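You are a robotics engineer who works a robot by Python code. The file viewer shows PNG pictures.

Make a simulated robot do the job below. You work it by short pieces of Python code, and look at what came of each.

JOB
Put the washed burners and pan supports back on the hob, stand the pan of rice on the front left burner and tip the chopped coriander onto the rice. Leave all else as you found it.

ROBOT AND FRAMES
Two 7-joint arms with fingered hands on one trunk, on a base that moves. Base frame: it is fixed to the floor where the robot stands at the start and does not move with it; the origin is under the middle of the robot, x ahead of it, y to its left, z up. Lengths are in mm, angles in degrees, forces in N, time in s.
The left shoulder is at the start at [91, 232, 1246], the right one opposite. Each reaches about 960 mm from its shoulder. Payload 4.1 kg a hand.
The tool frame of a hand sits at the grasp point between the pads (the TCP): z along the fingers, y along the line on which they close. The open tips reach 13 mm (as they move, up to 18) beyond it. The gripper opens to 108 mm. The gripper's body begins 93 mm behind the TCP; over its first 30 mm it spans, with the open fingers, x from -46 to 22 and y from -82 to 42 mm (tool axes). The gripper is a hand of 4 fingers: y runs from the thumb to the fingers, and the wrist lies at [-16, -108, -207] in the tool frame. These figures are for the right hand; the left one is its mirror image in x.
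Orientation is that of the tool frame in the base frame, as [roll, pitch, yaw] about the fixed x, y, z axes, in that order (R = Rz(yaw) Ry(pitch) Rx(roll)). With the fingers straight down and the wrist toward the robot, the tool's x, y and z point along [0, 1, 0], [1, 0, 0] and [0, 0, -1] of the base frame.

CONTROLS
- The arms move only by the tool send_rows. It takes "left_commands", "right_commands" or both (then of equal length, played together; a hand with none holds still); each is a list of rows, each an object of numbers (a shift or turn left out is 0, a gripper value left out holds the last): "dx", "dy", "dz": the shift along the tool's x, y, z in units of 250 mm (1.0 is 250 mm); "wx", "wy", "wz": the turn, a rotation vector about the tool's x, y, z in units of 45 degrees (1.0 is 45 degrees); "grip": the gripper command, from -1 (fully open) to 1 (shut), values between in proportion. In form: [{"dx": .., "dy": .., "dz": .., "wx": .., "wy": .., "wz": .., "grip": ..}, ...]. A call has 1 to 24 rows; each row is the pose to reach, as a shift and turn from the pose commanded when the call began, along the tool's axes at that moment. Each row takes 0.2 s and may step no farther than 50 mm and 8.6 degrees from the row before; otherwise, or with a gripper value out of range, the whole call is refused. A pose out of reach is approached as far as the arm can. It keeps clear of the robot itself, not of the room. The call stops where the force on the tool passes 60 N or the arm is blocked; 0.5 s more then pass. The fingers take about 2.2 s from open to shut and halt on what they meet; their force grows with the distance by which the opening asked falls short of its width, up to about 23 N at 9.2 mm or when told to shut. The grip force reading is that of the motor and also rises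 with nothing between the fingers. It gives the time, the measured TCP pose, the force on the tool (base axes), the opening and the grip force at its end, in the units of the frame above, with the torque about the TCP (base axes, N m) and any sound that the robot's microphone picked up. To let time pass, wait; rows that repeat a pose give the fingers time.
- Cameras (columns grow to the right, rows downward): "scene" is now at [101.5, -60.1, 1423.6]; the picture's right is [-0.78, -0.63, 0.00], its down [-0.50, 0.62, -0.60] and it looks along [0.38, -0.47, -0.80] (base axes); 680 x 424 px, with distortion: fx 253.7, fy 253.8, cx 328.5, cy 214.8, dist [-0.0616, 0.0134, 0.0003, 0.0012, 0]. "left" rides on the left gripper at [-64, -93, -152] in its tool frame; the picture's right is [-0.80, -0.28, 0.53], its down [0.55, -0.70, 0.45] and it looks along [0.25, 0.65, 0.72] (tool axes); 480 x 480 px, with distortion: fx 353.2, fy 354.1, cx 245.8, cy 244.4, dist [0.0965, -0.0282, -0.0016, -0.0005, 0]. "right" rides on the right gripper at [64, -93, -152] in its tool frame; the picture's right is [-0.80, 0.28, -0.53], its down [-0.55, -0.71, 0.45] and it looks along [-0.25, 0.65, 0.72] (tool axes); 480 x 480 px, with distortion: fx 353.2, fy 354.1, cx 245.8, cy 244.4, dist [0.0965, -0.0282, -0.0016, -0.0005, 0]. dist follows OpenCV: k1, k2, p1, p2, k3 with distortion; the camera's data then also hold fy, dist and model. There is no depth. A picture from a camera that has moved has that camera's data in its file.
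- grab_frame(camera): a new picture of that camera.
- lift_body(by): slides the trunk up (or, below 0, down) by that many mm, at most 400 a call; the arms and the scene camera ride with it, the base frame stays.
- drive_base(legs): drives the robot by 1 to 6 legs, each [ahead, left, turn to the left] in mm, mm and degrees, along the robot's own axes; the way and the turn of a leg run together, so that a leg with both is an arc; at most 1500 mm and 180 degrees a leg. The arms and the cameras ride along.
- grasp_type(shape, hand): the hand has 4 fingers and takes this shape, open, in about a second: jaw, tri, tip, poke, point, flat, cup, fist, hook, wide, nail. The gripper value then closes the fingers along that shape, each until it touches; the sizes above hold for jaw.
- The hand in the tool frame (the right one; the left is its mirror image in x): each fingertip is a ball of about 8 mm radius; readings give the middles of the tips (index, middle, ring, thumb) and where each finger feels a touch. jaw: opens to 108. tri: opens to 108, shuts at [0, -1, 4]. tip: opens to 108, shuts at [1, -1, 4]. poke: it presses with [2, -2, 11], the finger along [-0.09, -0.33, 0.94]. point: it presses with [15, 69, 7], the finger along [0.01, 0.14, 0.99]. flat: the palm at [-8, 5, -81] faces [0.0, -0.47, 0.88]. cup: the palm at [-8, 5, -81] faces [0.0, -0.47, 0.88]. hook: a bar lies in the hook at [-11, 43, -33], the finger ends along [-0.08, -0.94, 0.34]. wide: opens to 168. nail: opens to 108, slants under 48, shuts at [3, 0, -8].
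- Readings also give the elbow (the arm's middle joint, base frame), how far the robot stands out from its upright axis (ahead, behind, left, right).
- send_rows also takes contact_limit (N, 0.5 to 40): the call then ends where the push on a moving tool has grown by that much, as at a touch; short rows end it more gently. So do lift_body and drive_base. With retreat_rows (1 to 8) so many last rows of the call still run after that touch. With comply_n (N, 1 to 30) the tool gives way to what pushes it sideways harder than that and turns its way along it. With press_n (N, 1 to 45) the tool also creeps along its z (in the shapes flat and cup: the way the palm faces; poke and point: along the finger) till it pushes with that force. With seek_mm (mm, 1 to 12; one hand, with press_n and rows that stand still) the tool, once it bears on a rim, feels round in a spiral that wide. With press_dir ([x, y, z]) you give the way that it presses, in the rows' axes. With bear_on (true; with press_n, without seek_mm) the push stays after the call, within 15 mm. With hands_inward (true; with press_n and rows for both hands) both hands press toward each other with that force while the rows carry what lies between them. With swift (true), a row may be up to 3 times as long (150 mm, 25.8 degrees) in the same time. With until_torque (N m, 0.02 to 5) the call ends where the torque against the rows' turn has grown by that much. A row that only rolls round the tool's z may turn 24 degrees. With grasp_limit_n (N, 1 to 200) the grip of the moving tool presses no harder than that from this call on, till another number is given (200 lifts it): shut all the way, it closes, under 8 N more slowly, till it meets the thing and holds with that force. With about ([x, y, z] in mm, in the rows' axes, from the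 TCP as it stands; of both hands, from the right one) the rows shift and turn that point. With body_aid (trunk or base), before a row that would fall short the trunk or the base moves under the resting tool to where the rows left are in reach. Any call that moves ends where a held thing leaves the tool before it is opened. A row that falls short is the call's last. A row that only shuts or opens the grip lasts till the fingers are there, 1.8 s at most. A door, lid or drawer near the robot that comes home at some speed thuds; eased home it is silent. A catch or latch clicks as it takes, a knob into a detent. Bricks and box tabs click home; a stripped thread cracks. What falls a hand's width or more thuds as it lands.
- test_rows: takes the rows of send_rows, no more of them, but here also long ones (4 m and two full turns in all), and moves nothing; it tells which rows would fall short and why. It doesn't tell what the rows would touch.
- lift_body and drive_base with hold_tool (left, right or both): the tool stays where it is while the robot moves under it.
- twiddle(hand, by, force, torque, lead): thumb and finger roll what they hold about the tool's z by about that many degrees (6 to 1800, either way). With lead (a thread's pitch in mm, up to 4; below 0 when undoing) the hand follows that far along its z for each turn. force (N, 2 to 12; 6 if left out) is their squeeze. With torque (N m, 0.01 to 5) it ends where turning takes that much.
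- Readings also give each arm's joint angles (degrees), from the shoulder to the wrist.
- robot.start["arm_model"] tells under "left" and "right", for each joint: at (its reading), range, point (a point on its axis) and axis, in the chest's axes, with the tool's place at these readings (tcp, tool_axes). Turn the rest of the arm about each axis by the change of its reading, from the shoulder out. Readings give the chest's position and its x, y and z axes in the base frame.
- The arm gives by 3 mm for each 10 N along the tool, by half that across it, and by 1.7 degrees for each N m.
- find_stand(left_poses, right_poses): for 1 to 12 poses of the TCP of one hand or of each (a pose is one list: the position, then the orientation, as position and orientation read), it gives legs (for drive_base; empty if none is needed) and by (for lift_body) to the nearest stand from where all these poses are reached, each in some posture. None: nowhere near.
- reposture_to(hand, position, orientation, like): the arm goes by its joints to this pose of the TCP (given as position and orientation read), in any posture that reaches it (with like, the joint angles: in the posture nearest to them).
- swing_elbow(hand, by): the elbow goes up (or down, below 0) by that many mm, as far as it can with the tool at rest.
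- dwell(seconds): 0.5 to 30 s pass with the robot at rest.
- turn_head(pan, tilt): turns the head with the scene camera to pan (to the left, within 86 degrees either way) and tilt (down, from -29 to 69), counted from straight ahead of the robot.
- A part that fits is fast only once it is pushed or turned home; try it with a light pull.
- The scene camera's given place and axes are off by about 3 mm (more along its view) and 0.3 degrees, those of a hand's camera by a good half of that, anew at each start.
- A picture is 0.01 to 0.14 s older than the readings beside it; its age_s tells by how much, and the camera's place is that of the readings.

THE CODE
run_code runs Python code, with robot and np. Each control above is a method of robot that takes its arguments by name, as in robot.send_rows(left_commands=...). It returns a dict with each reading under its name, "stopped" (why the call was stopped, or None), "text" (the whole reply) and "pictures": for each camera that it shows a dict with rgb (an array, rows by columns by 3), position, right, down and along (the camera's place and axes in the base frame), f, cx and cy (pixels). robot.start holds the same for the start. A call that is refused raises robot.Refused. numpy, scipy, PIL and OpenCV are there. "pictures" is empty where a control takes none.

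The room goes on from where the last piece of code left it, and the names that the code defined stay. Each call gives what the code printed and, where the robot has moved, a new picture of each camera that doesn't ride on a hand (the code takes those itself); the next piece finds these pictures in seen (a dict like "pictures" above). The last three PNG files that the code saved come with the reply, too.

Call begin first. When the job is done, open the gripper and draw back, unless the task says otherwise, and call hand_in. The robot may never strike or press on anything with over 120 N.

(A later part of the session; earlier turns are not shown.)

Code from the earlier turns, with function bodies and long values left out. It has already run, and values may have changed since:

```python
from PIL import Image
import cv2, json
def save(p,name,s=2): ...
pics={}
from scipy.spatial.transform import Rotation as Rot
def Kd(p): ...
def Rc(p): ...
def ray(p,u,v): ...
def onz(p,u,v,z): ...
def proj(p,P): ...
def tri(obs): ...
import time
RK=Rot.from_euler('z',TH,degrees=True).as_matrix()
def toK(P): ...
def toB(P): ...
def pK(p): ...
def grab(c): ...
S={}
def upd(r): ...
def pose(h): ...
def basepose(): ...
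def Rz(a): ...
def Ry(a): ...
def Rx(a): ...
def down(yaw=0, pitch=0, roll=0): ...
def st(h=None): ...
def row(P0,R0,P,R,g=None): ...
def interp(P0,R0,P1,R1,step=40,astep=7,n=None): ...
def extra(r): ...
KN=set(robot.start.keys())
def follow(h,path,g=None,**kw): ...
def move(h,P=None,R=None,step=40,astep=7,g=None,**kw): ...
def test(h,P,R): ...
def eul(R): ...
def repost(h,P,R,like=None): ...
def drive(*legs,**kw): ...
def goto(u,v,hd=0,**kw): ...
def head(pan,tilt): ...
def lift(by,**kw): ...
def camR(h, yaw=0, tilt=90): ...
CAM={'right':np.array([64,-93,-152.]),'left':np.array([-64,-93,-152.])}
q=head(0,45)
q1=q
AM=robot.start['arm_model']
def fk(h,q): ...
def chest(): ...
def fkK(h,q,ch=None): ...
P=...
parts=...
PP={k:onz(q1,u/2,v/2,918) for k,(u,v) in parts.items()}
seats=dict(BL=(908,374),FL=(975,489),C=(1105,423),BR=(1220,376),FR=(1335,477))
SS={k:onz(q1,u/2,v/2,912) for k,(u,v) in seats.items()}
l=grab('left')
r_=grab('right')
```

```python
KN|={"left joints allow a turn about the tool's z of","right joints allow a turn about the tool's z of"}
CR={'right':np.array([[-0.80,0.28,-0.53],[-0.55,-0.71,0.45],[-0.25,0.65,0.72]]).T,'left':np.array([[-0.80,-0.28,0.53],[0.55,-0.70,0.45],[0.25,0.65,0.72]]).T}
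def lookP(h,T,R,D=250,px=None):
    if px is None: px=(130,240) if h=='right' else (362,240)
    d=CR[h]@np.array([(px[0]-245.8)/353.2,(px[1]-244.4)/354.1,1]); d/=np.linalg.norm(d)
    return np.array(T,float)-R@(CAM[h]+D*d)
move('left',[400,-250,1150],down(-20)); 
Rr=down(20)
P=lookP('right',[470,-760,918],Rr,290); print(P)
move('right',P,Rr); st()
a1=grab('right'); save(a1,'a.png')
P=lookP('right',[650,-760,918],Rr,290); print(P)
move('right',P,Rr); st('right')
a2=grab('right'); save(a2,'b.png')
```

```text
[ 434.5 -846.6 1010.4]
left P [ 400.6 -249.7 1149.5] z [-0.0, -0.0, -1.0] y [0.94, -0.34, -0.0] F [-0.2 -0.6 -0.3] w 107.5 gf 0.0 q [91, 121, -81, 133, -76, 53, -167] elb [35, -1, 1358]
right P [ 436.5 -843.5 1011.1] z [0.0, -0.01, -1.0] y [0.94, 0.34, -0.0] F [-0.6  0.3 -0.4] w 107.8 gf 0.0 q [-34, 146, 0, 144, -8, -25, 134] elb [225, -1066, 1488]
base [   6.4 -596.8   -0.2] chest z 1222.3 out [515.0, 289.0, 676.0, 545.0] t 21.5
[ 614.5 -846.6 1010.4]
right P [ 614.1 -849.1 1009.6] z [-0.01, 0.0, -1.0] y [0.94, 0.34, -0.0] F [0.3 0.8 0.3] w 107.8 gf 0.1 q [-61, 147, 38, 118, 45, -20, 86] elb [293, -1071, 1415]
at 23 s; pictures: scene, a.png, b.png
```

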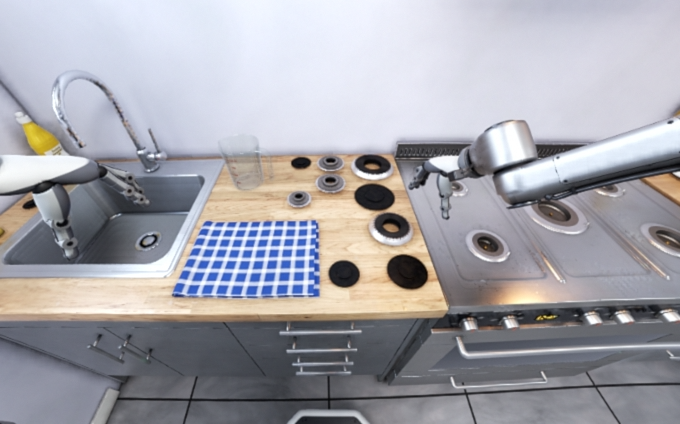

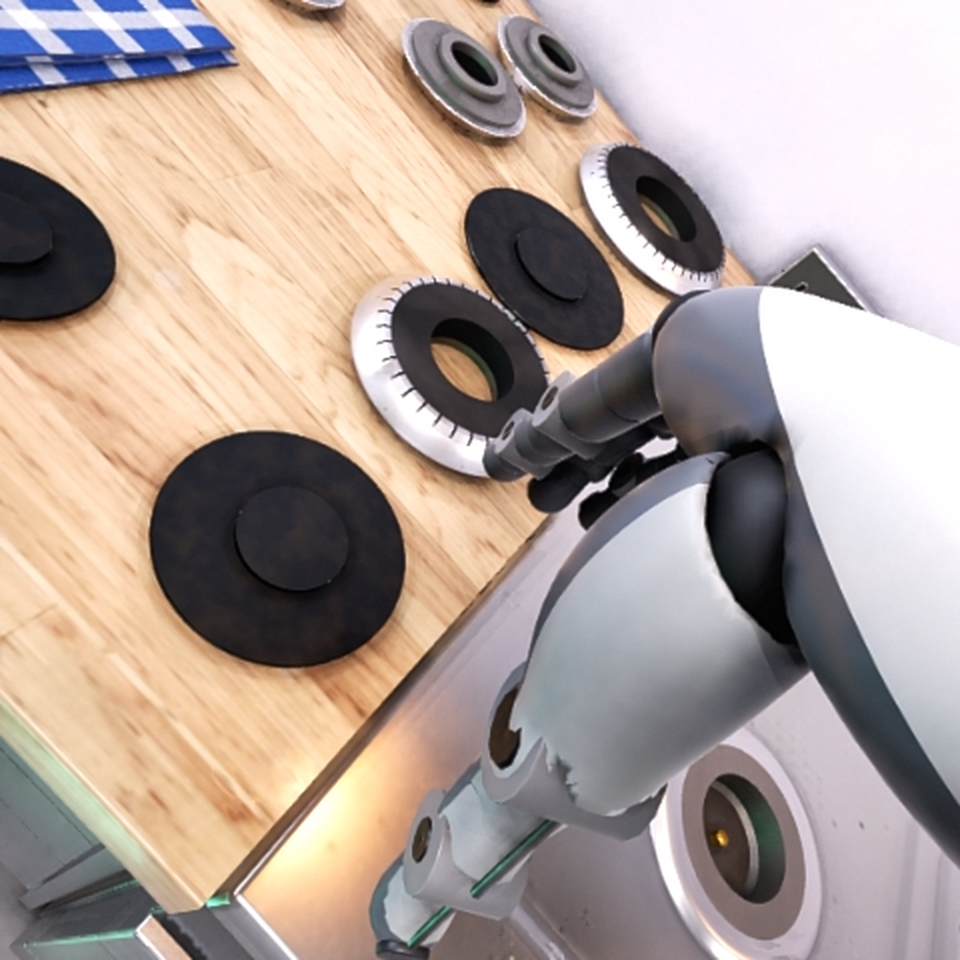

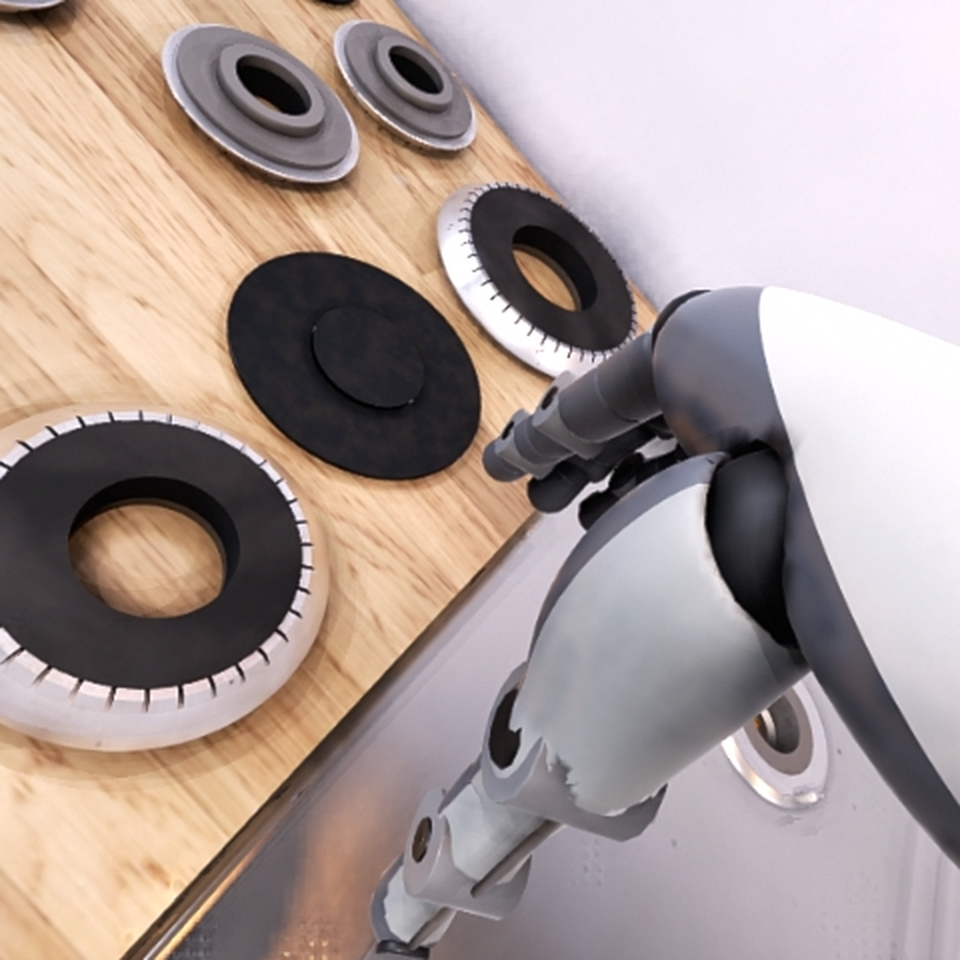

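```python
goto(60,-450,0); st()
V={'a1':a1,'a2':a2}
Rr=down(10)
P=lookP('right',[760,-560,918],Rr,270); print(P)
move('right',P,Rr); st('right')
V['a3']=grab('right'); save(V['a3'],'a.png')
Rr=down(0,-15)
P=lookP('right',[880,-550,918],Rr,290,(150,170)); print(P)
print(test('right',P,Rr))
```

```text
left P [ 453.9 -102.1 1149.4] z [-0.0, -0.0, -1.0] y [0.94, -0.34, -0.0] F [-0.5  0.1 -0.3] w 107.5 gf 0.1 q [91, 122, -81, 133, -76, 53, -167] elb [86, 142, 1356]
right P [ 667.8 -700.7 1009.3] z [-0.0, 0.0, -1.0] y [0.94, 0.35, -0.0] F [-0.5 -0.1  0.6] w 107.8 gf 0.1 q [-61, 147, 38, 118, 44, -19, 86] elb [345, -925, 1416]
base [  60.4 -446.4    0.1] chest z 1222.5 out [694.0, 289.0, 675.0, 559.0] t 25.2
[ 720.5 -636.9  993.5]
   > right hand out of reach, approached as far as the arm can : row 1 (row 1: joint 1, 2 at its end (1 is at the shoulder); short by 14.0 mm and 2.0 degrees)
   off by [-45.  -53.7  14.6] 8.6
right P [ 675.5 -690.6 1008.1] z [-0.0, 0.01, -1.0] y [0.95, 0.32, 0.0] F [-1.1 -0.3  0.5] w 107.8 gf 0.1 q [-65, 147, 44, 118, 48, -24, 83] elb [355, -927, 1403]
[ 793.7 -636.6 1001.8]
right hand would fall short: row 1, 2, 3 (row 1: joint 1, 2 at its end (1 is at the shoulder); short by 43.0 mm and 8.0 degrees; another posture of the arm reaches the last pose; with body_aid the robot looks for a place from which the rows are in reach)
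right fingertips at the last pose, as now bent (base frame): [[1015.0, -302.0, 983.0], [1022.0, -319.0, 983.0], [1029.0, -336.0, 987.0], [910.0, -356.0, 1016.0]]
at 27 s; pictures: scene, a.png
```

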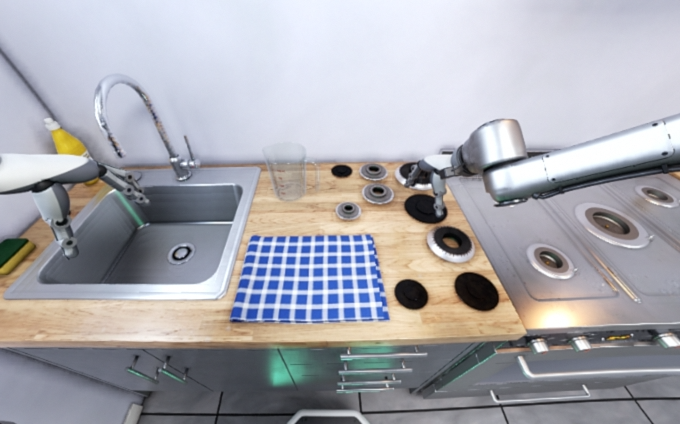

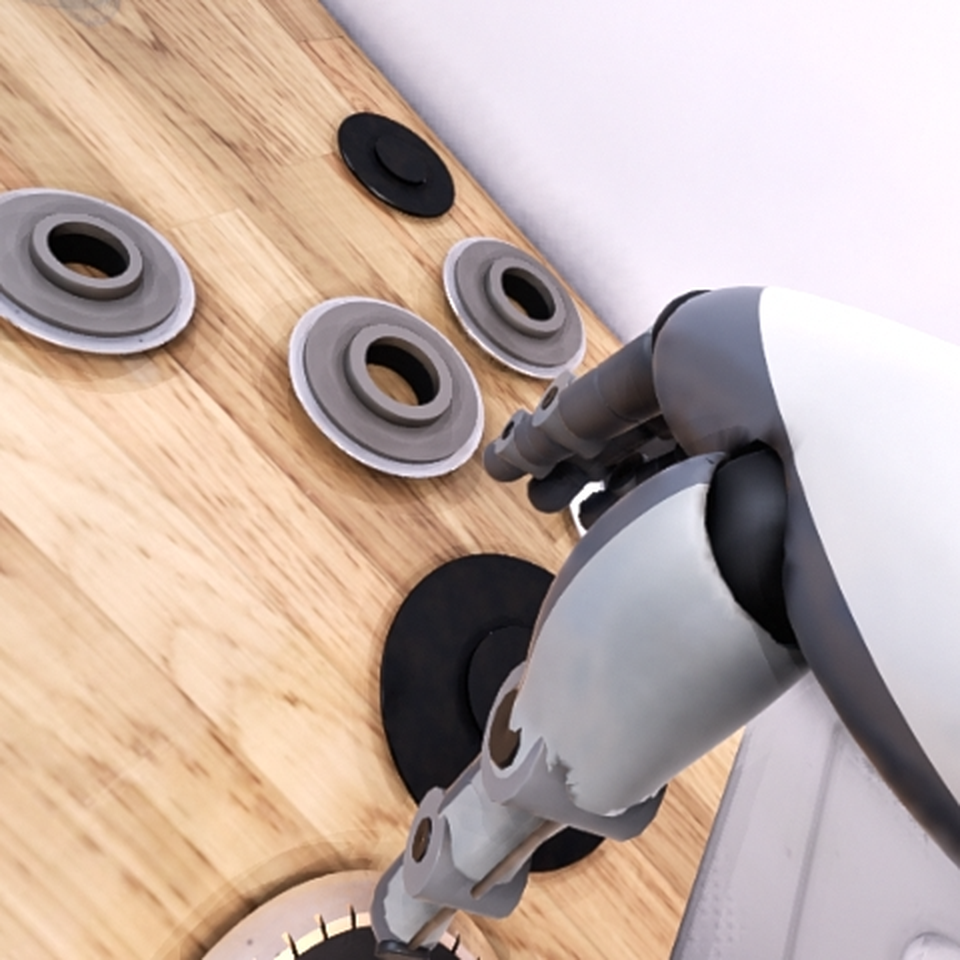

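```python
from scipy.optimize import least_squares
_M={h:dict(a=np.array(AM[h]['axis'])/np.linalg.norm(AM[h]['axis'],axis=1)[:,None],p=np.array(AM[h]['point']),at=np.array(AM[h]['at']),tcp=np.array(AM[h]['tcp']),Rt=Rot.from_matrix(np.array(AM[h]['tool_axes']).T).as_matrix(),lo=np.array(AM[h]['range'])[:,0],hi=np.array(AM[h]['range'])[:,1]) for h in AM}
def skew(a): return np.array([[0,-a[2],a[1]],[a[2],0,-a[0]],[-a[1],a[0],0]])
for h in _M: _M[h]['K']=[skew(a) for a in _M[h]['a']]; _M[h]['K2']=[k@k for k in _M[h]['K']]
def fkj(h,q):
    m=_M[h]; R=np.eye(3); t=np.zeros(3); pts=np.zeros((7,3)); ax=np.zeros((7,3)); d=np.radians(q-m['at'])
    for i in range(7):
        pts[i]=R@m['p'][i]+t; ax[i]=R@m['a'][i]
        Ri=np.eye(3)+np.sin(d[i])*m['K'][i]+(1-np.cos(d[i]))*m['K2'][i]
        t=t+R@(m['p'][i]-Ri@m['p'][i]); R=R@Ri
    P=R@m['tcp']+t
    return P,R@m['Rt'],pts,ax
def rlog(R): return cv2.Rodrigues(R)[0][:,0]
def ik1(h,Pc,Rc_,q0,it=60,center=0.0):
    m=_M[h]; q=np.array(q0,float); mid=(m['lo']+m['hi'])/2; half=(m['hi']-m['lo'])/2
    for k in range(it):
        P,R,pts,ax=fkj(h,q); e=np.r_[(Pc-P)/300,rlog(Rc_@R.T)]
        J=np.vstack([np.cross(ax,P-pts).T/300,ax.T])
        Ji=J.T@np.linalg.inv(J@J.T+1e-3*np.eye(6)); dq=Ji@e
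        if center and k<it-12:
            x=(q-mid)/half; dq+=(np.eye(7)-Ji@J)@(-center*x**5)
        elif np.abs(e).max()<1e-3: break
        n=np.abs(dq).max(); dq*=min(1,0.4/max(n,1e-9))
        q=np.clip(q+np.degrees(dq),m['lo'],m['hi'])
    P,R,pts,ax=fkj(h,q); e=np.r_[(Pc-P)/300,rlog(Rc_@R.T)]
    return q,np.abs(e).max()<5e-3,pts
def margin(h,q): m=_M[h]; return float(np.minimum(q-m['lo'],m['hi']-q).min())
def chestat(u,v,hd=0,z=None):
    c,Rch=chest(); b=basepose(); off=Rz(-b[2])@(c-np.array([b[0],b[1],0]))
    if z is not None: off[2]=z
    return np.array([u,v,0])+Rz(hd)@off, Rz(hd-b[2])@Rch
rng=np.random.default_rng(0)
def iks(h,P,R,ch=None,n=25,center=0.5):
    c,Rch=ch or chest(); Pc=Rch.T@(np.array(P,float)-c); Rc_=Rch.T@R; m=_M[h]; out=[]
    for k in range(n):
        q,ok,pts=ik1(h,Pc,Rc_,rng.uniform(m['lo'],m['hi']),center=center)
        if ok and not any(np.abs(q-o[1]).max()<20 for o in out): out.append((margin(h,q),q,c+Rch@pts[3]))
    out.sort(key=lambda o:-o[0]); return out
def showik(*a,**k):
    o=iks(*a,**k)
    for mg,q,e in o[:5]: print('  m',round(mg),np.round(q).astype(int).tolist(),'elb',np.round(e).astype(int).tolist())
    if not o: print('  none')
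    return o
t=time.time()
for h,P,R in [('right',[700,-650,1000],down(0)),('right',[700,-650,1000],down(45)),('right',[500,-650,1000],down(45)),('right',[900,-650,930],down(0)),('left',[550,-200,1100],down(-20)),('left',[550,-200,1100],down(-60))]:
    print(h,P); showik(h,P,R)
print(time.time()-t)
```

```text
right [700, -650, 1000]
  m 40 [88, 66, -87, 104, -116, 59, -112] elb [426, -935, 1311]
  m 21 [63, 62, -66, 123, 45, -77, 78] elb [411, -956, 1194]
  m 20 [45, 44, -21, 106, -139, 95, -142] elb [408, -905, 1062]
  m 5 [44, -18, 38, 118, 159, 108, 147] elb [386, -553, 961]
  m 3 [38, 2, -2, 113, -1, -112, 12] elb [391, -669, 935]
right [700, -650, 1000]
  m 29 [52, 61, -47, 115, 71, -63, 16] elb [387, -969, 1152]
  m 28 [68, 69, -71, 116, 75, -47, 21] elb [390, -978, 1239]
  m 15 [107, 65, -132, 97, -35, 15, 142] elb [415, -915, 1386]
  m 8 [42, 42, -13, 92, -115, 86, 164] elb [397, -901, 1042]
  m 5 [111, -18, 135, 114, 123, 90, 56] elb [460, -454, 1284]
right [500, -650, 1000]
  m 13 [84, 88, -92, 131, -102, 36, -156] elb [305, -1018, 1329]
  m 6 [-50, 141, 21, 137, -1, -11, 105] elb [299, -944, 1438]
right [900, -650, 930]
  m 60 [71, 41, -74, 71, 52, -55, 56] elb [493, -832, 1166]
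  m 41 [55, 21, -26, 65, 24, -74, 29] elb [475, -750, 1046]
  m 24 [82, 41, -90, 48, -97, 43, -148] elb [509, -813, 1230]
  m 9 [78, -14, 75, 51, -48, -61, -20] elb [487, -532, 1130]
  m 8 [90, -15, 114, 71, 126, 53, 125] elb [488, -511, 1175]
left [550, -200, 1100]
  m 17 [69, 89, -54, 127, -98, 63, -140] elb [289, 140, 1308]
  m 6 [132, -17, 127, 127, -72, -86, -102] elb [403, -464, 1395]
  m 2 [-35, 132, 32, 142, 63, -34, 74] elb [239, 79, 1450]
left [550, -200, 1100]
  m 22 [92, 93, -94, 116, -59, 44, 150] elb [276, 134, 1352]
  m 16 [129, -6, 131, 114, -84, -99, -133] elb [439, -404, 1416]
  m 15 [-43, 131, 47, 129, 124, -30, -14] elb [250, 85, 1436]
  m 8 [44, 83, -26, 136, 98, -65, 5] elb [284, 150, 1230]
  m 7 [132, -6, 137, 137, 93, 96, 25] elb [426, -406, 1435]
3.610837697982788
at 27 s; pictures: none, as the robot has not moved
```

```python
def onv(p,u,v,V_):
    o,r=ray(p,u,v); return o+r*(V_-o[1])/r[1]
def onu(p,u,v,U_):
    o,r=ray(p,u,v); return o+r*(U_-o[0])/r[0]
p2=pK(pics[2])
print('hood',onv(p2,315/2,98/2,-1750),onv(p2,100/2,98/2,-1750),onu(p2,100/2,98/2,970))
for z in [1222,1320,1420]:
    ch=chestat(60,-446,0,z)
    for h,P,R in [('right',[700,-650,930],down(0)),('right',[700,-650,930],down(30)),('right',[460,-650,930],down(0)),('right',[460,-650,930],down(30)),('right',[920,-650,930],down(0))]:
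        o=iks(h,P,R,ch,n=16); print(z,P,[(round(m),np.round(q).astype(int).tolist()) for m,q,e in o[:3]])
```

```text
hood [  527.8 -1750.   1705.3] [ 1005.4 -1750.   1701. ] [  970.  -1690.6  1692.4]
1222 [700, -650, 930] [(40, [83, 62, -90, 102, -124, 55, -107]), (25, [60, 60, -75, 119, 37, -70, 82])]
1222 [700, -650, 930] [(30, [33, 37, -25, 114, 43, -83, 17]), (28, [58, 64, -71, 116, 51, -50, 45]), (17, [83, 66, -96, 95, -99, 31, -155])]
1222 [460, -650, 930] []
1222 [460, -650, 930] [(3, [6, 17, 14, 141, -139, 112, 169]), (3, [43, 79, -52, 141, -128, 59, -131])]
1222 [920, -650, 930] [(60, [71, 37, -71, 63, 54, -55, 51]), (50, [62, 28, -46, 60, 39, -65, 38]), (40, [58, 17, -21, 56, 21, -71, 24])]
1320 [700, -650, 930] [(34, [45, 51, -67, 110, 25, -68, 76]), (31, [23, 23, -27, 106, 10, -84, 37]), (27, [64, 56, -78, 97, -137, 56, -109])]
1320 [700, -650, 930] [(36, [41, 54, -59, 108, 42, -52, 36]), (32, [85, 56, -113, 89, -110, 17, -140]), (28, [23, 11, -7, 104, 24, -87, -10])]
1320 [460, -650, 930] [(3, [46, 65, -72, 141, -157, 82, -90]), (2, [-9, 15, -29, 142, -9, -94, 27])]
1320 [460, -650, 930] [(9, [34, 72, -59, 135, -144, 54, -131]), (1, [21, 69, -68, 143, 9, -59, 60]), (0, [2, 53, -42, 144, 18, -70, 36])]
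1320 [920, -650, 930] [(49, [61, 27, -61, 51, 43, -50, 44]), (39, [56, 16, -29, 46, 23, -57, 27]), (16, [70, -7, 64, 31, -44, -48, -9])]
1420 [700, -650, 930] [(48, [22, 29, -40, 96, 10, -67, 49]), (47, [36, 43, -65, 97, 15, -60, 73]), (19, [64, 49, -90, 87, -145, 46, -99])]
1420 [700, -650, 930] [(48, [26, 38, -44, 96, 35, -53, 18]), (36, [75, 49, -111, 79, -123, 13, -132]), (19, [20, 17, 0, 81, -145, 68, 151])]
1420 [460, -650, 930] [(16, [-10, 31, -41, 128, -11, -74, 49]), (15, [5, 48, -62, 129, -10, -75, 75])]
1420 [460, -650, 930] [(15, [12, 60, -67, 129, 1, -50, 56]), (14, [-15, 15, -19, 130, 15, -74, -8]), (14, [-11, 33, -32, 130, 14, -65, 12])]
1420 [920, -650, 930] [(18, [67, 13, -97, 20, 80, -27, 36])]
at 27 s; pictures: none, as the robot has not moved
```

```python
lift(170); goto(-150,-650,0); st()
b=basepose()
o=showik('right',[b[0]+600,b[1]-250,1150],down(20))
o2=showik('left',[b[0]+600,b[1]+250,1150],down(-20))
```

```text
left P [ 243.3 -308.3 1319.8] z [-0.0, -0.0, -1.0] y [0.94, -0.34, -0.0] F [0.2 0.3 0.1] w 107.5 gf 0.1 q [92, 121, -81, 133, -76, 53, -167] elb [-125, -61, 1529]
right P [ 464.  -896.3 1178.6] z [-0.0, 0.01, -1.0] y [0.95, 0.32, 0.0] F [ 0.2 -0.2 -0.5] w 107.8 gf 0.1 q [-66, 146, 46, 118, 49, -25, 82] elb [141, -1136, 1568]
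base [-154.  -652.5    0. ] chest z 1391.9 out [702.0, 289.0, 675.0, 565.0] t 31.8
  m 29 [78, 77, -84, 107, -107, 43, -143] elb [150, -1198, 1464]
  m 17 [42, 66, -45, 127, 51, -69, 47] elb [123, -1206, 1304]
  m 17 [61, 76, -71, 127, 50, -54, 58] elb [131, -1215, 1400]
  m 4 [111, -19, 125, 108, -55, -80, -94] elb [243, -655, 1454]
  m 2 [30, 23, 13, 111, -146, 106, 170] elb [139, -1024, 1107]
  m 31 [81, 77, -87, 108, -107, 42, -141] elb [155, -106, 1470]
  m 17 [45, 69, -50, 127, 50, -66, 50] elb [127, -92, 1324]
  m 16 [60, 76, -71, 128, 49, -55, 59] elb [134, -87, 1396]
  m 3 [111, -20, 126, 109, -55, -79, -94] elb [241, -649, 1455]
  m 3 [30, 14, 0, 122, 25, -112, 4] elb [143, -336, 1087]
at 32 s; pictures: scene
```

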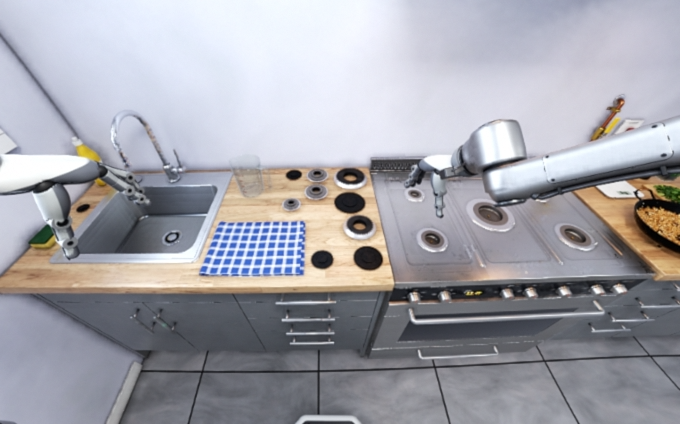

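```python
def jpath(h,q1):
    q0=np.array(S[h+'_joint angles']); A=[]
    for s in np.linspace(0,1,21):
        P,R,pts=fkK(h,q0+(np.array(q1)-q0)*s); A.append(np.vstack([pts[3:],P]))
    A=np.array(A); print(h,'tcp',A[:,-1].min(0),A[:,-1].max(0),'elb',A[:,0].min(0),A[:,0].max(0))
def ikn(h,P,R,q0,ch=None,center=0.3):
    c,Rch=ch or chest(); q,ok,pts=ik1(h,Rch.T@(np.array(P,float)-c),Rch.T@R,q0,center=center); return q,ok
QN=[40,50,-55,105,40,-55,35]
for h,sg in [('right',-1),('left',1)]:
    P=[b[0]+640,b[1]+sg*250,1130]; R=down(-sg*25)
    q,ok=ikn(h,P,R,QN); print(q,ok); jpath(h,q)
    try: repost(h,P,R,q)
    except robot.Refused as e: print('refused',e)
st()
```

```text
[ 48.7  66.3 -53.9 117.8  54.5 -58.9  40.1] True
right tcp [  414.1 -1224.8  1129.9] [ 486.  -893.6 1296.1] elb [  -60.7 -1270.4  1324.5] [  144.5 -1131.1  1597.9]
[ 48.7  66.4 -54.2 118.4  53.8 -59.3  40.9] True
left tcp [ 238.6 -484.1 1130. ] [ 562.7 -304.9 1522.2] elb [-126.  -104.3 1323.8] [ 148.1  -51.2 1532.6]
left P [ 486.1 -402.8 1130.3] z [0.0, -0.0, -1.0] y [0.91, -0.42, 0.0] F [-0.  -0.9 -0.4] w 107.6 gf 0.0 q [48, 67, -53, 119, 54, -60, 41] elb [141, -102, 1320]
right P [ 485.8 -903.  1130. ] z [-0.0, 0.0, -1.0] y [0.91, 0.42, -0.0] F [ 0.2 -0.3  0.4] w 107.8 gf 0.0 q [48, 66, -52, 119, 54, -60, 40] elb [143, -1200, 1319]
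base [-153.9 -652.4    0. ] chest z 1392.5 out [723.0, 289.0, 623.0, 622.0] t 41.5
at 41 s; pictures: scene
```

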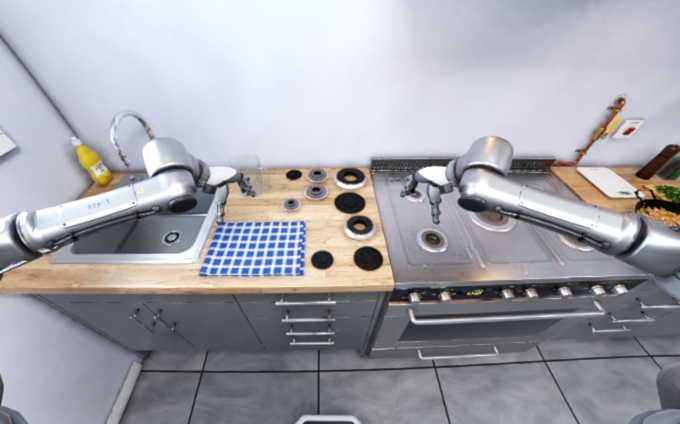

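```python
q2=grab('scene')
print('handle',tri([(q1,935/2,712/2),(q2,416,322)]),'low handle',tri([(q1,912/2,775/2),(q2,421,358)]),'knob',tri([(q1,938/2,650/2),(q2,414,297)]))
print('base front',[onz(q2,328,415,z)-[basepose()[0],basepose()[1],0] for z in (150,250,350)], [onz(q1,328,410,z)-[6,-597,0] for z in (150,250,350)])
print('drawer handle',tri([(q1,560/2,665/2),(q2,277,302)]))
goto(-30,-880,0)
def shot(h,name,T,R,D=270,px=None):
    P=lookP(h,T,R,D,px); move(h,P,R); V[name]=grab(h); return V[name]
shot('right','FL1',SS['FL'],down(25),280); 
shot('right','BL1',SS['BL'],down(10),280); st('right')
def sheet(names,fn,s=1.5):
    ims=[Image.fromarray(V[n]['rgb']) for n in names]; ims=[i.resize((int(i.width*s),int(i.height*s)),Image.LANCZOS) for i in ims]
    W=sum(i.width for i in ims); o=Image.new('RGB',(W,max(i.height for i in ims))); x=0
    for i in ims: o.paste(i,(x,0)); x+=i.width
    o.save(fn)
sheet(['FL1','BL1'],'a.png')
```

```text
handle (array([ 330. , -957.8,  725.3]), [1.3, 1.3]) low handle (array([  338.6, -1105.4,   255.1]), [0.0, 0.0]) knob (array([ 370.9, -934.1,  830. ]), [1.7, 1.7])
base front [array([279.9,   2.2, 150. ]), array([270.1,   2. , 250. ]), array([260.4,   1.8, 350. ])] [array([277.8,   3.6, 150. ]), array([266.6,   3.3, 250. ]), array([255.4,   2.9, 350. ])]
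drawer handle (array([ 355.8, -486.4,  832.6]), [1.6, 1.6])
right P [  742.3 -1091.2   994.3] z [-0.01, 0.0, -1.0] y [0.98, 0.18, -0.01] F [-0.9  0.1 -0.2] w 107.8 gf 0.0 q [50, 41, -58, 83, 38, -56, 46] elb [345, -1302, 1224]
at 48 s; pictures: scene, a.png
```

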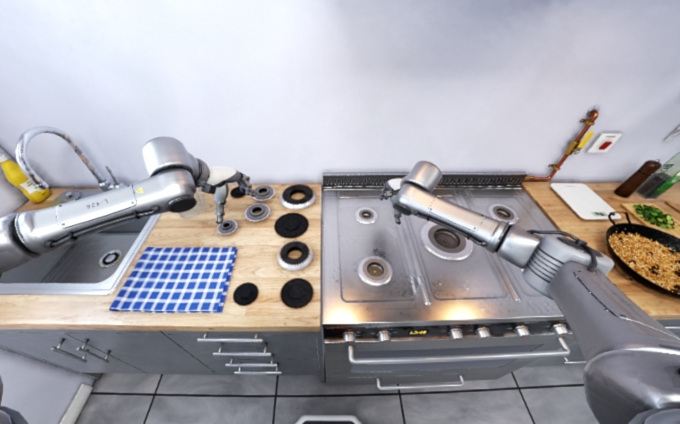

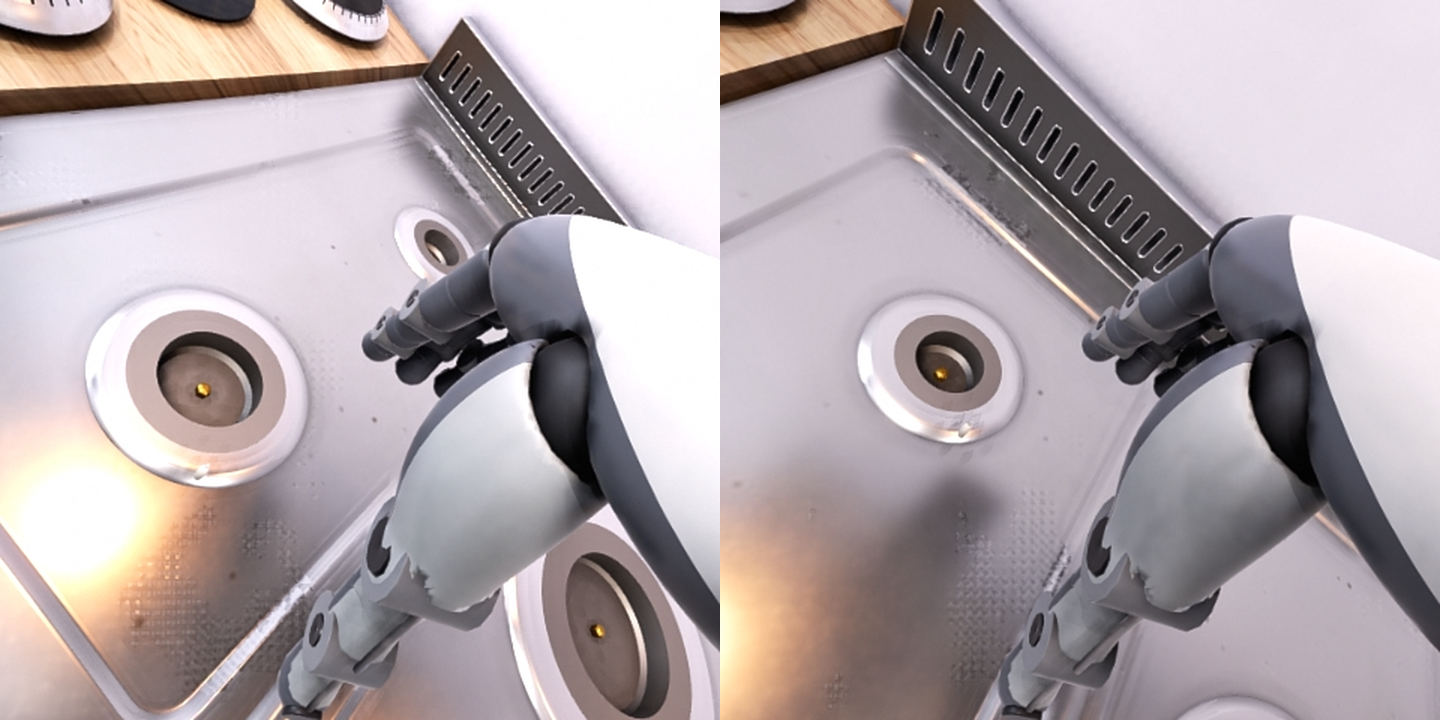

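```python
shot('right','BL2',SS['BL'],down(50),280)
shot('right','FL2',SS['FL'],down(60),280)
move('right',pose('right')[0]+[40,0,30],down(30))
goto(-30,-1150,0)
shot('right','C1',SS['C'],down(10),300,(135,230))
shot('right','C2',SS['C'],down(55),300,(135,230))
move('right',pose('right')[0]+[0,0,60],down(30))
sheet(['FL2','BL2','C1','C2'],'a.png',1)
st()
```

```text
left P [ 611.2 -899.1 1130.2] z [0.0, 0.0, -1.0] y [0.91, -0.41, 0.0] F [ 0.2 -0.1  0.7] w 107.6 gf 0.0 q [48, 67, -53, 120, 53, -59, 41] elb [265, -603, 1324]
right P [  688.2 -1388.   1067.3] z [0.01, 0.0, -1.0] y [0.87, 0.5, 0.01] F [-0.4  0.9  1.2] w 107.8 gf 0.1 q [50, 56, -57, 101, 56, -52, 27] elb [318, -1656, 1286]
base [  -29.8 -1154.2     0.1] chest z 1393.9 out [796.0, 289.0, 624.0, 580.0] t 60.4
at 60 s; pictures: scene, a.png
```

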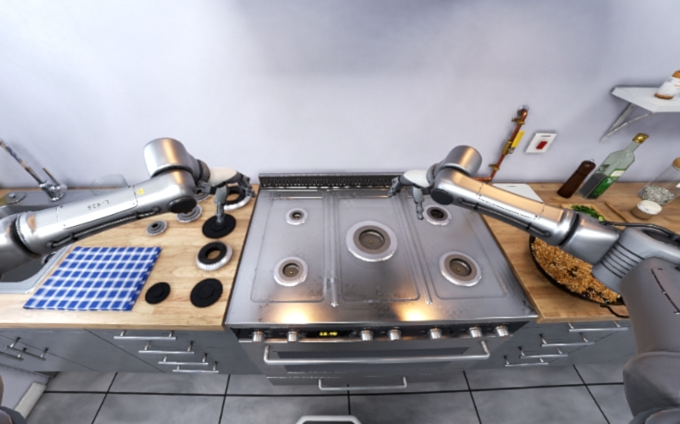

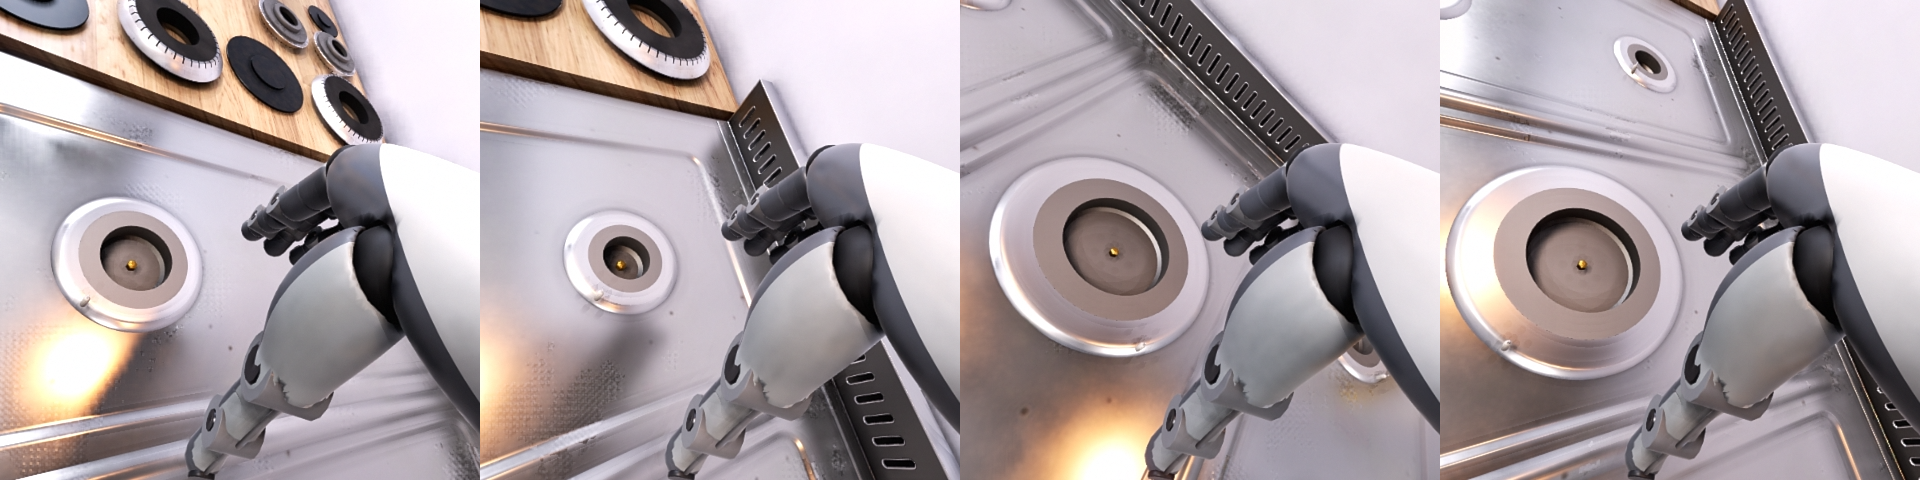

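```python
goto(-30,-1420,0)
shot('right','BR1',SS['BR'],down(10),290)
shot('right','BR2',SS['BR'],down(50),290)
shot('right','FR2',SS['FR'],down(55),290)
shot('right','FR1',SS['FR'],down(15),290)
move('right',[480,-1680,1180],down(25))
sheet(['BR1','BR2','FR1','FR2'],'a.png',1)
goto(-30,-1950,0)
V['pan_s']=head(-10,50); save(V['pan_s'],'b.png')
st()
```

```text
left P [  607.8 -1697.   1130.1] z [0.0, 0.0, -1.0] y [0.91, -0.42, 0.0] F [-0.3  0.1  0.1] w 107.6 gf 0.0 q [48, 67, -53, 119, 53, -59, 41] elb [264, -1397, 1324]
right P [  471.8 -2210.7  1180.4] z [0.0, 0.0, -1.0] y [0.91, 0.41, 0.0] F [-0.5  0.1 -1.2] w 107.8 gf 0.1 q [33, 80, -37, 144, 54, -66, 50] elb [178, -2546, 1356]
base [  -29.8 -1948.5    -0.2] chest z 1393.4 out [723.0, 289.0, 623.0, 667.0] t 75.9
at 76 s; pictures: scene, a.png, b.png
```

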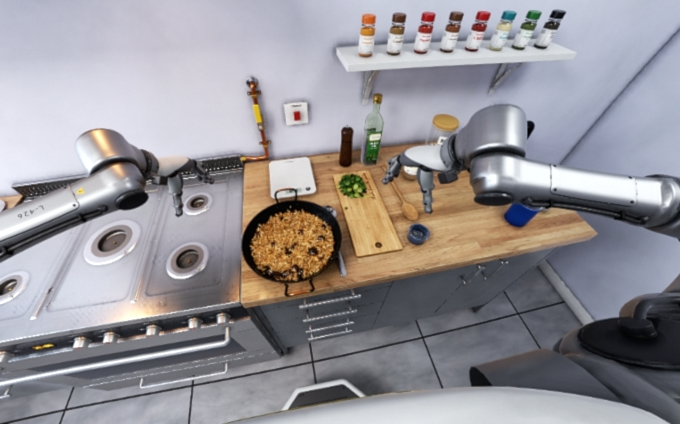

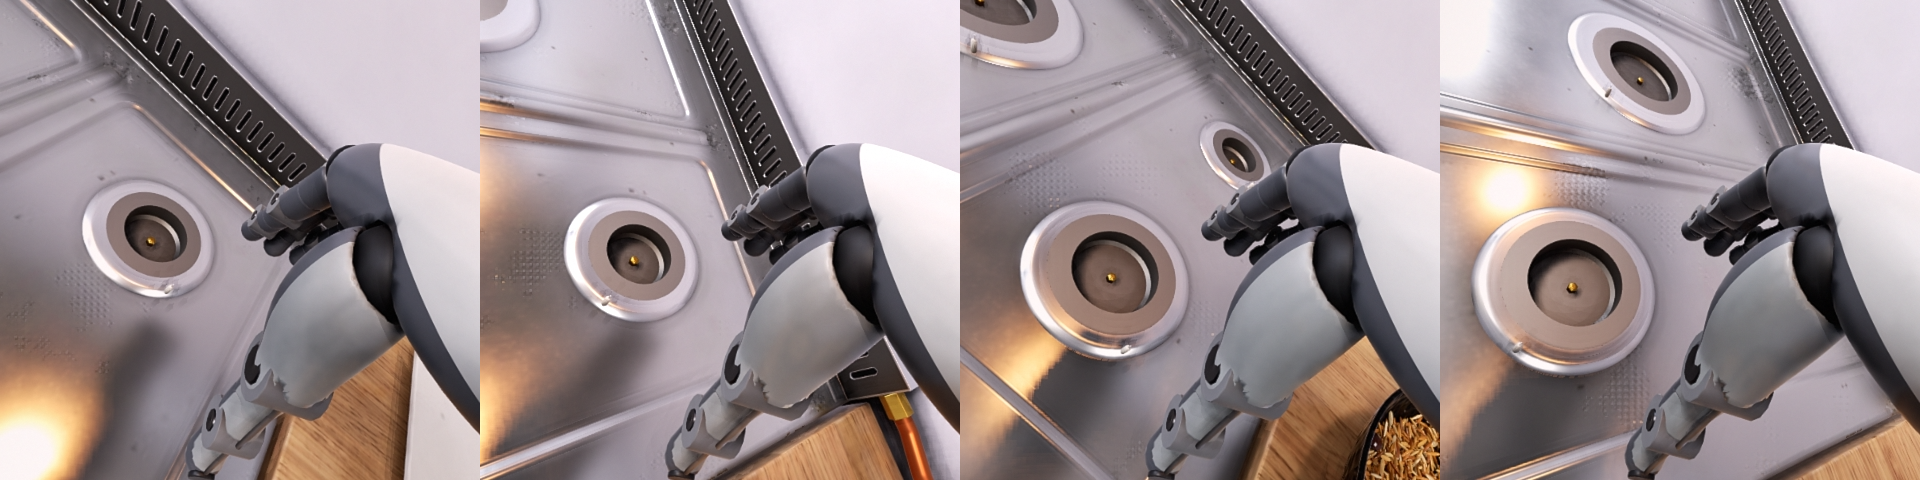

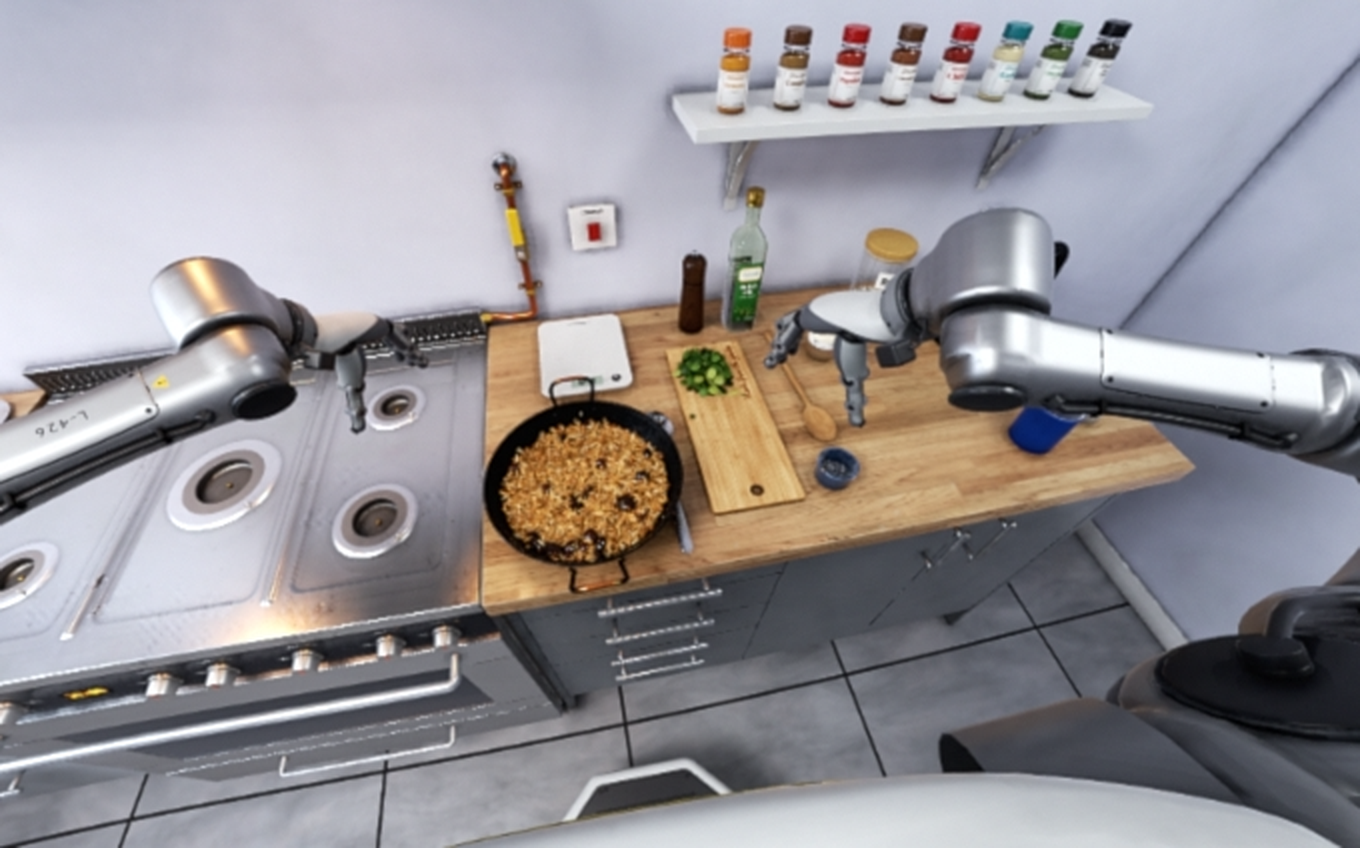

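```python
from scipy.ndimage import map_coordinates, gaussian_filter
from PIL import ImageDraw
def circ(c,r,n=72,Rm=None,a0=0,a1=360):
    a=np.radians(np.linspace(a0,a1,n,endpoint=False)); X=np.stack([np.cos(a),np.sin(a),0*a],1)*r
    return np.array(c,float)+(X if Rm is None else X@Rm.T)
def gray(p):
    if '_g' not in p: p['_g']=gaussian_filter(np.sqrt(p['rgb'].astype(float).mean(2))*16,0.8)
    return p['_g']
def edges(p,c,r,pol,w,Rm=None,thr=4,n=90,img=None):
    g=gray(p) if img is None else img
    A=proj(p,circ(c,r,n,Rm)); T=np.roll(A,-1,0)-np.roll(A,1,0); N=np.stack([T[:,1],-T[:,0]],1); N/=np.linalg.norm(N,axis=1)[:,None]
    N*=np.sign(((A-A.mean(0))*N).sum(1))[:,None]
    s=np.arange(-w-1,w+1.01,0.25); X=A[:,None,:]+s[None,:,None]*N[:,None,:]
    v=map_coordinates(g,[X[...,1],X[...,0]],order=1,cval=np.nan); d=(v[:,8:]-v[:,:-8])/2
    d=np.abs(d) if pol==0 else d*pol
    d=np.nan_to_num(d,nan=-1); k=d.argmax(1); ok=(d.max(1)>thr)&(k>0)&(k<d.shape[1]-1)
    return (A+s[4:-4][k][:,None]*N)[ok]
def rays(p,uv):
    K,d=Kd(p); x=cv2.undistortPointsIter(np.array(uv,float)[:,None,:],K,d,None,None,(3,50,1e-9))[:,0]
    r=np.c_[x,np.ones(len(x))]@Rc(p).T; return r/np.linalg.norm(r,axis=1)[:,None]
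def fitc(views,c,r,pol,ws=(10,6,3,2),fixz=False,fixr=False,thr=4):
    x=np.array([*c,r],float); x0=x.copy()
    for w in ws:
        E=[(p['position'],rays(p,e)) for p in views for e in [edges(p,x[:3],x[3],pol,w,thr=thr)] if len(e)>5]
        def res(y):
            o=[np.linalg.norm((o+d*((y[2]-o[2])/d[:,2])[:,None])[:,:2]-y[:2],axis=1)-y[3] for o,d in E]
            return np.r_[np.concatenate(o),(y[2]-x0[2])*(100 if fixz else 0.001),(y[3]-x0[3])*(100 if fixr else 0.001)]
        s=least_squares(res,x,loss='soft_l1' if w>5 else 'cauchy',f_scale=0.6); x=s.x
    e=np.abs(res(x)[:-2]); return x,round(float(np.median(e)),2),int((e<1).sum())
def overlay(p,circles=(),pts=(),box=None,s=3,gamma=1,lines=()):
    a=p['rgb'] if gamma==1 else (255*(p['rgb']/255.)**gamma).astype(np.uint8)
    im=Image.fromarray(a)
    if box is None: box=(0,0,im.width,im.height)
    box=[int(b) for b in box]; im=im.crop(box); im=im.resize((int(im.width*s),int(im.height*s)),Image.LANCZOS); d=ImageDraw.Draw(im)
    f=lambda uv:(uv-np.array(box[:2])+0.5)*s
    for c in circles:
        for u,v in f(proj(p,circ(c[:3],c[3],40,c[4] if len(c)>4 else None))): d.ellipse([u-1,v-1,u+1,v+1],fill=(255,0,0))
    for P in pts:
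        u,v=f(proj(p,P))[0]; d.line([u-5,v,u+5,v],fill=(0,255,0)); d.line([u,v-5,u,v+5],fill=(0,255,0))
    for L in lines:
        L=np.array(L,float); L=np.vstack([np.linspace(a,b,12) for a,b in zip(L[:-1],L[1:])]); d.line([tuple(x) for x in f(proj(p,L))],fill=(0,255,255))
    return im
def crop(p,c,rad,size=360,**k):
    uv=proj(p,c)[0]; h=rad*p['f']/np.linalg.norm(np.array(c)-p['position'])
    return overlay(p,box=(uv[0]-h,uv[1]-h,uv[0]+h,uv[1]+h),s=size/(2*h),**k)
def cat(ims,fn,cols=4):
    w=max(i.width for i in ims);h=max(i.height for i in ims); cols=min(cols,len(ims)); o=Image.new('RGB',(w*cols,h*((len(ims)+cols-1)//cols)))
    for k,i in enumerate(ims): o.paste(i,(w*(k%cols),h*(k//cols)))
    o.save(fn)
move('right',[560,-2200,1150],down(25))
goto(-30,-700,0)
init=dict(FL=[(138,251),(135,256)],BL=[(149,240),(146,258)],C=[(155,245),(142,257)],BR=[(153,232),(158,255)],FR=[(154,268),(134,282)])
init['FL']=[(140,253),(136,256)]
SEAT={}; ims=[]
for k,(a,b_) in init.items():
    X,e=tri([(V[k+'1'],*a),(V[k+'2'],*b_)])
    r0=dict(FL=28,BL=17,C=44,BR=24,FR=36)[k]
    x,e1,n1=fitc([V[k+'1'],V[k+'2']],X,r0,1,ws=(8,5,3,2))
    x2,e2,n2=fitc([V[k+'1'],V[k+'2']],x[:3],x[3]*1.6,1,ws=(8,5,3,2))
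    print(k,X,e,'hole',x,e1,n1,'ring',x2,e2,n2); SEAT[k]=x
    ims.append(crop(V[k+'1'],x[:3],x[3]*2.8,280,circles=[x,x2]))
cat(ims,'a.png',5)
```

```text
FL [  555.9 -1027.5   901.7] [0.3, 0.3] hole [  557.7 -1027.3   901.     27.4] 0.55 155 ring [  557.6 -1027.3   901.1    41.3] 0.54 155
BL [  810.2 -1018.4   889.4] [0.9, 0.9] hole [  806.7 -1022.    898.9    18.6] 0.42 180 ring [  806.6 -1022.    899.2    29.4] 0.42 180
C [  684.1 -1300.2   898.1] [0.7, 0.7] hole [  686.8 -1302.4   901.9    46.6] 0.2 177 ring [  686.8 -1302.3   901.9    67.2] 0.19 151
BR [  819.  -1575.4   894.4] [1.6, 1.6] hole [  815.9 -1578.3   903.7    27. ] 0.39 178 ring [  816.2 -1578.2   903.4    40.7] 0.27 169
FR [  569.  -1582.2   897.6] [2.2, 2.2] hole [  568.6 -1584.5   903.4    35.5] 0.15 178 ring [  568.2 -1584.1   895.     58.2] 0.55 69
at 83 s; pictures: scene, a.png
```

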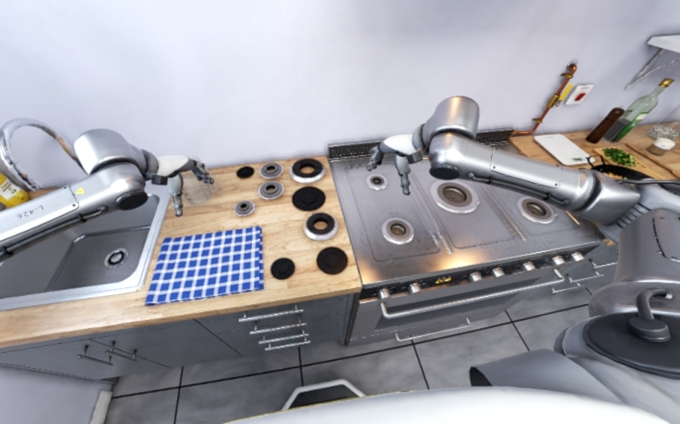

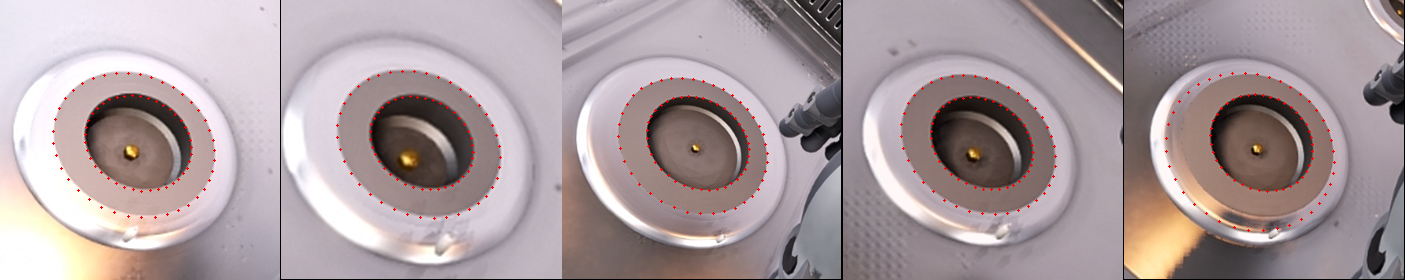

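```python
move('left',pose('left')[0]+[0,60,60])
goto(20,-480,0)
shot('right','p1',[470,-700,918],down(20),330,(140,220))
shot('right','p2',[500,-720,918],down(60),330,(140,220))
shot('right','p3',[670,-750,918],down(55),330,(130,220))
shot('right','p4',[670,-750,918],down(5),330,(130,220))
sheet(['p1','p2','p3','p4'],'a.png',1)
shot('right','p5',[880,-740,918],down(25,10),320,(130,200))
st('right')
shot('right','p6',[850,-560,918],down(40,10),330,(140,200))
st('right')
shot('right','p7',[780,-550,918],down(70,5),330,(140,220))
sheet(['p5','p6','p7'],'b.png',1.2); st()
```

```text
right P [ 810.1 -869.5 1001. ] z [0.16, 0.07, -0.99] y [0.89, 0.42, 0.17] F [0.4 0.1 0.3] w 107.9 gf 0.1 q [50, 56, -61, 72, 78, -27, -1] elb [357, -985, 1285]
right P [ 805.1 -704.8 1000.9] z [0.14, 0.1, -0.99] y [0.76, 0.63, 0.17] F [ 0.1  0.2 -0.7] w 107.9 gf 0.1 q [55, 48, -66, 78, 73, -30, 0] elb [393, -939, 1275]
left P [ 657.3 -170.2 1191.2] z [0.0, -0.0, -1.0] y [0.91, -0.42, 0.0] F [ 0.1 -0.8 -0.8] w 107.6 gf 0.0 q [50, 76, -48, 119, 67, -58, 33] elb [284, 92, 1373]
right P [ 810.2 -680.3 1023.3] z [0.03, 0.09, -1.0] y [0.34, 0.94, 0.1] F [-0.   0.2 -0.3] w 107.9 gf 0.0 q [64, 37, -56, 53, 106, -58, -57] elb [447, -865, 1298]
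base [  16.6 -483.8    0.1] chest z 1392.3 out [853.0, 289.0, 650.0, 458.0] t 101.0
at 101 s; pictures: scene, a.png, b.png
```

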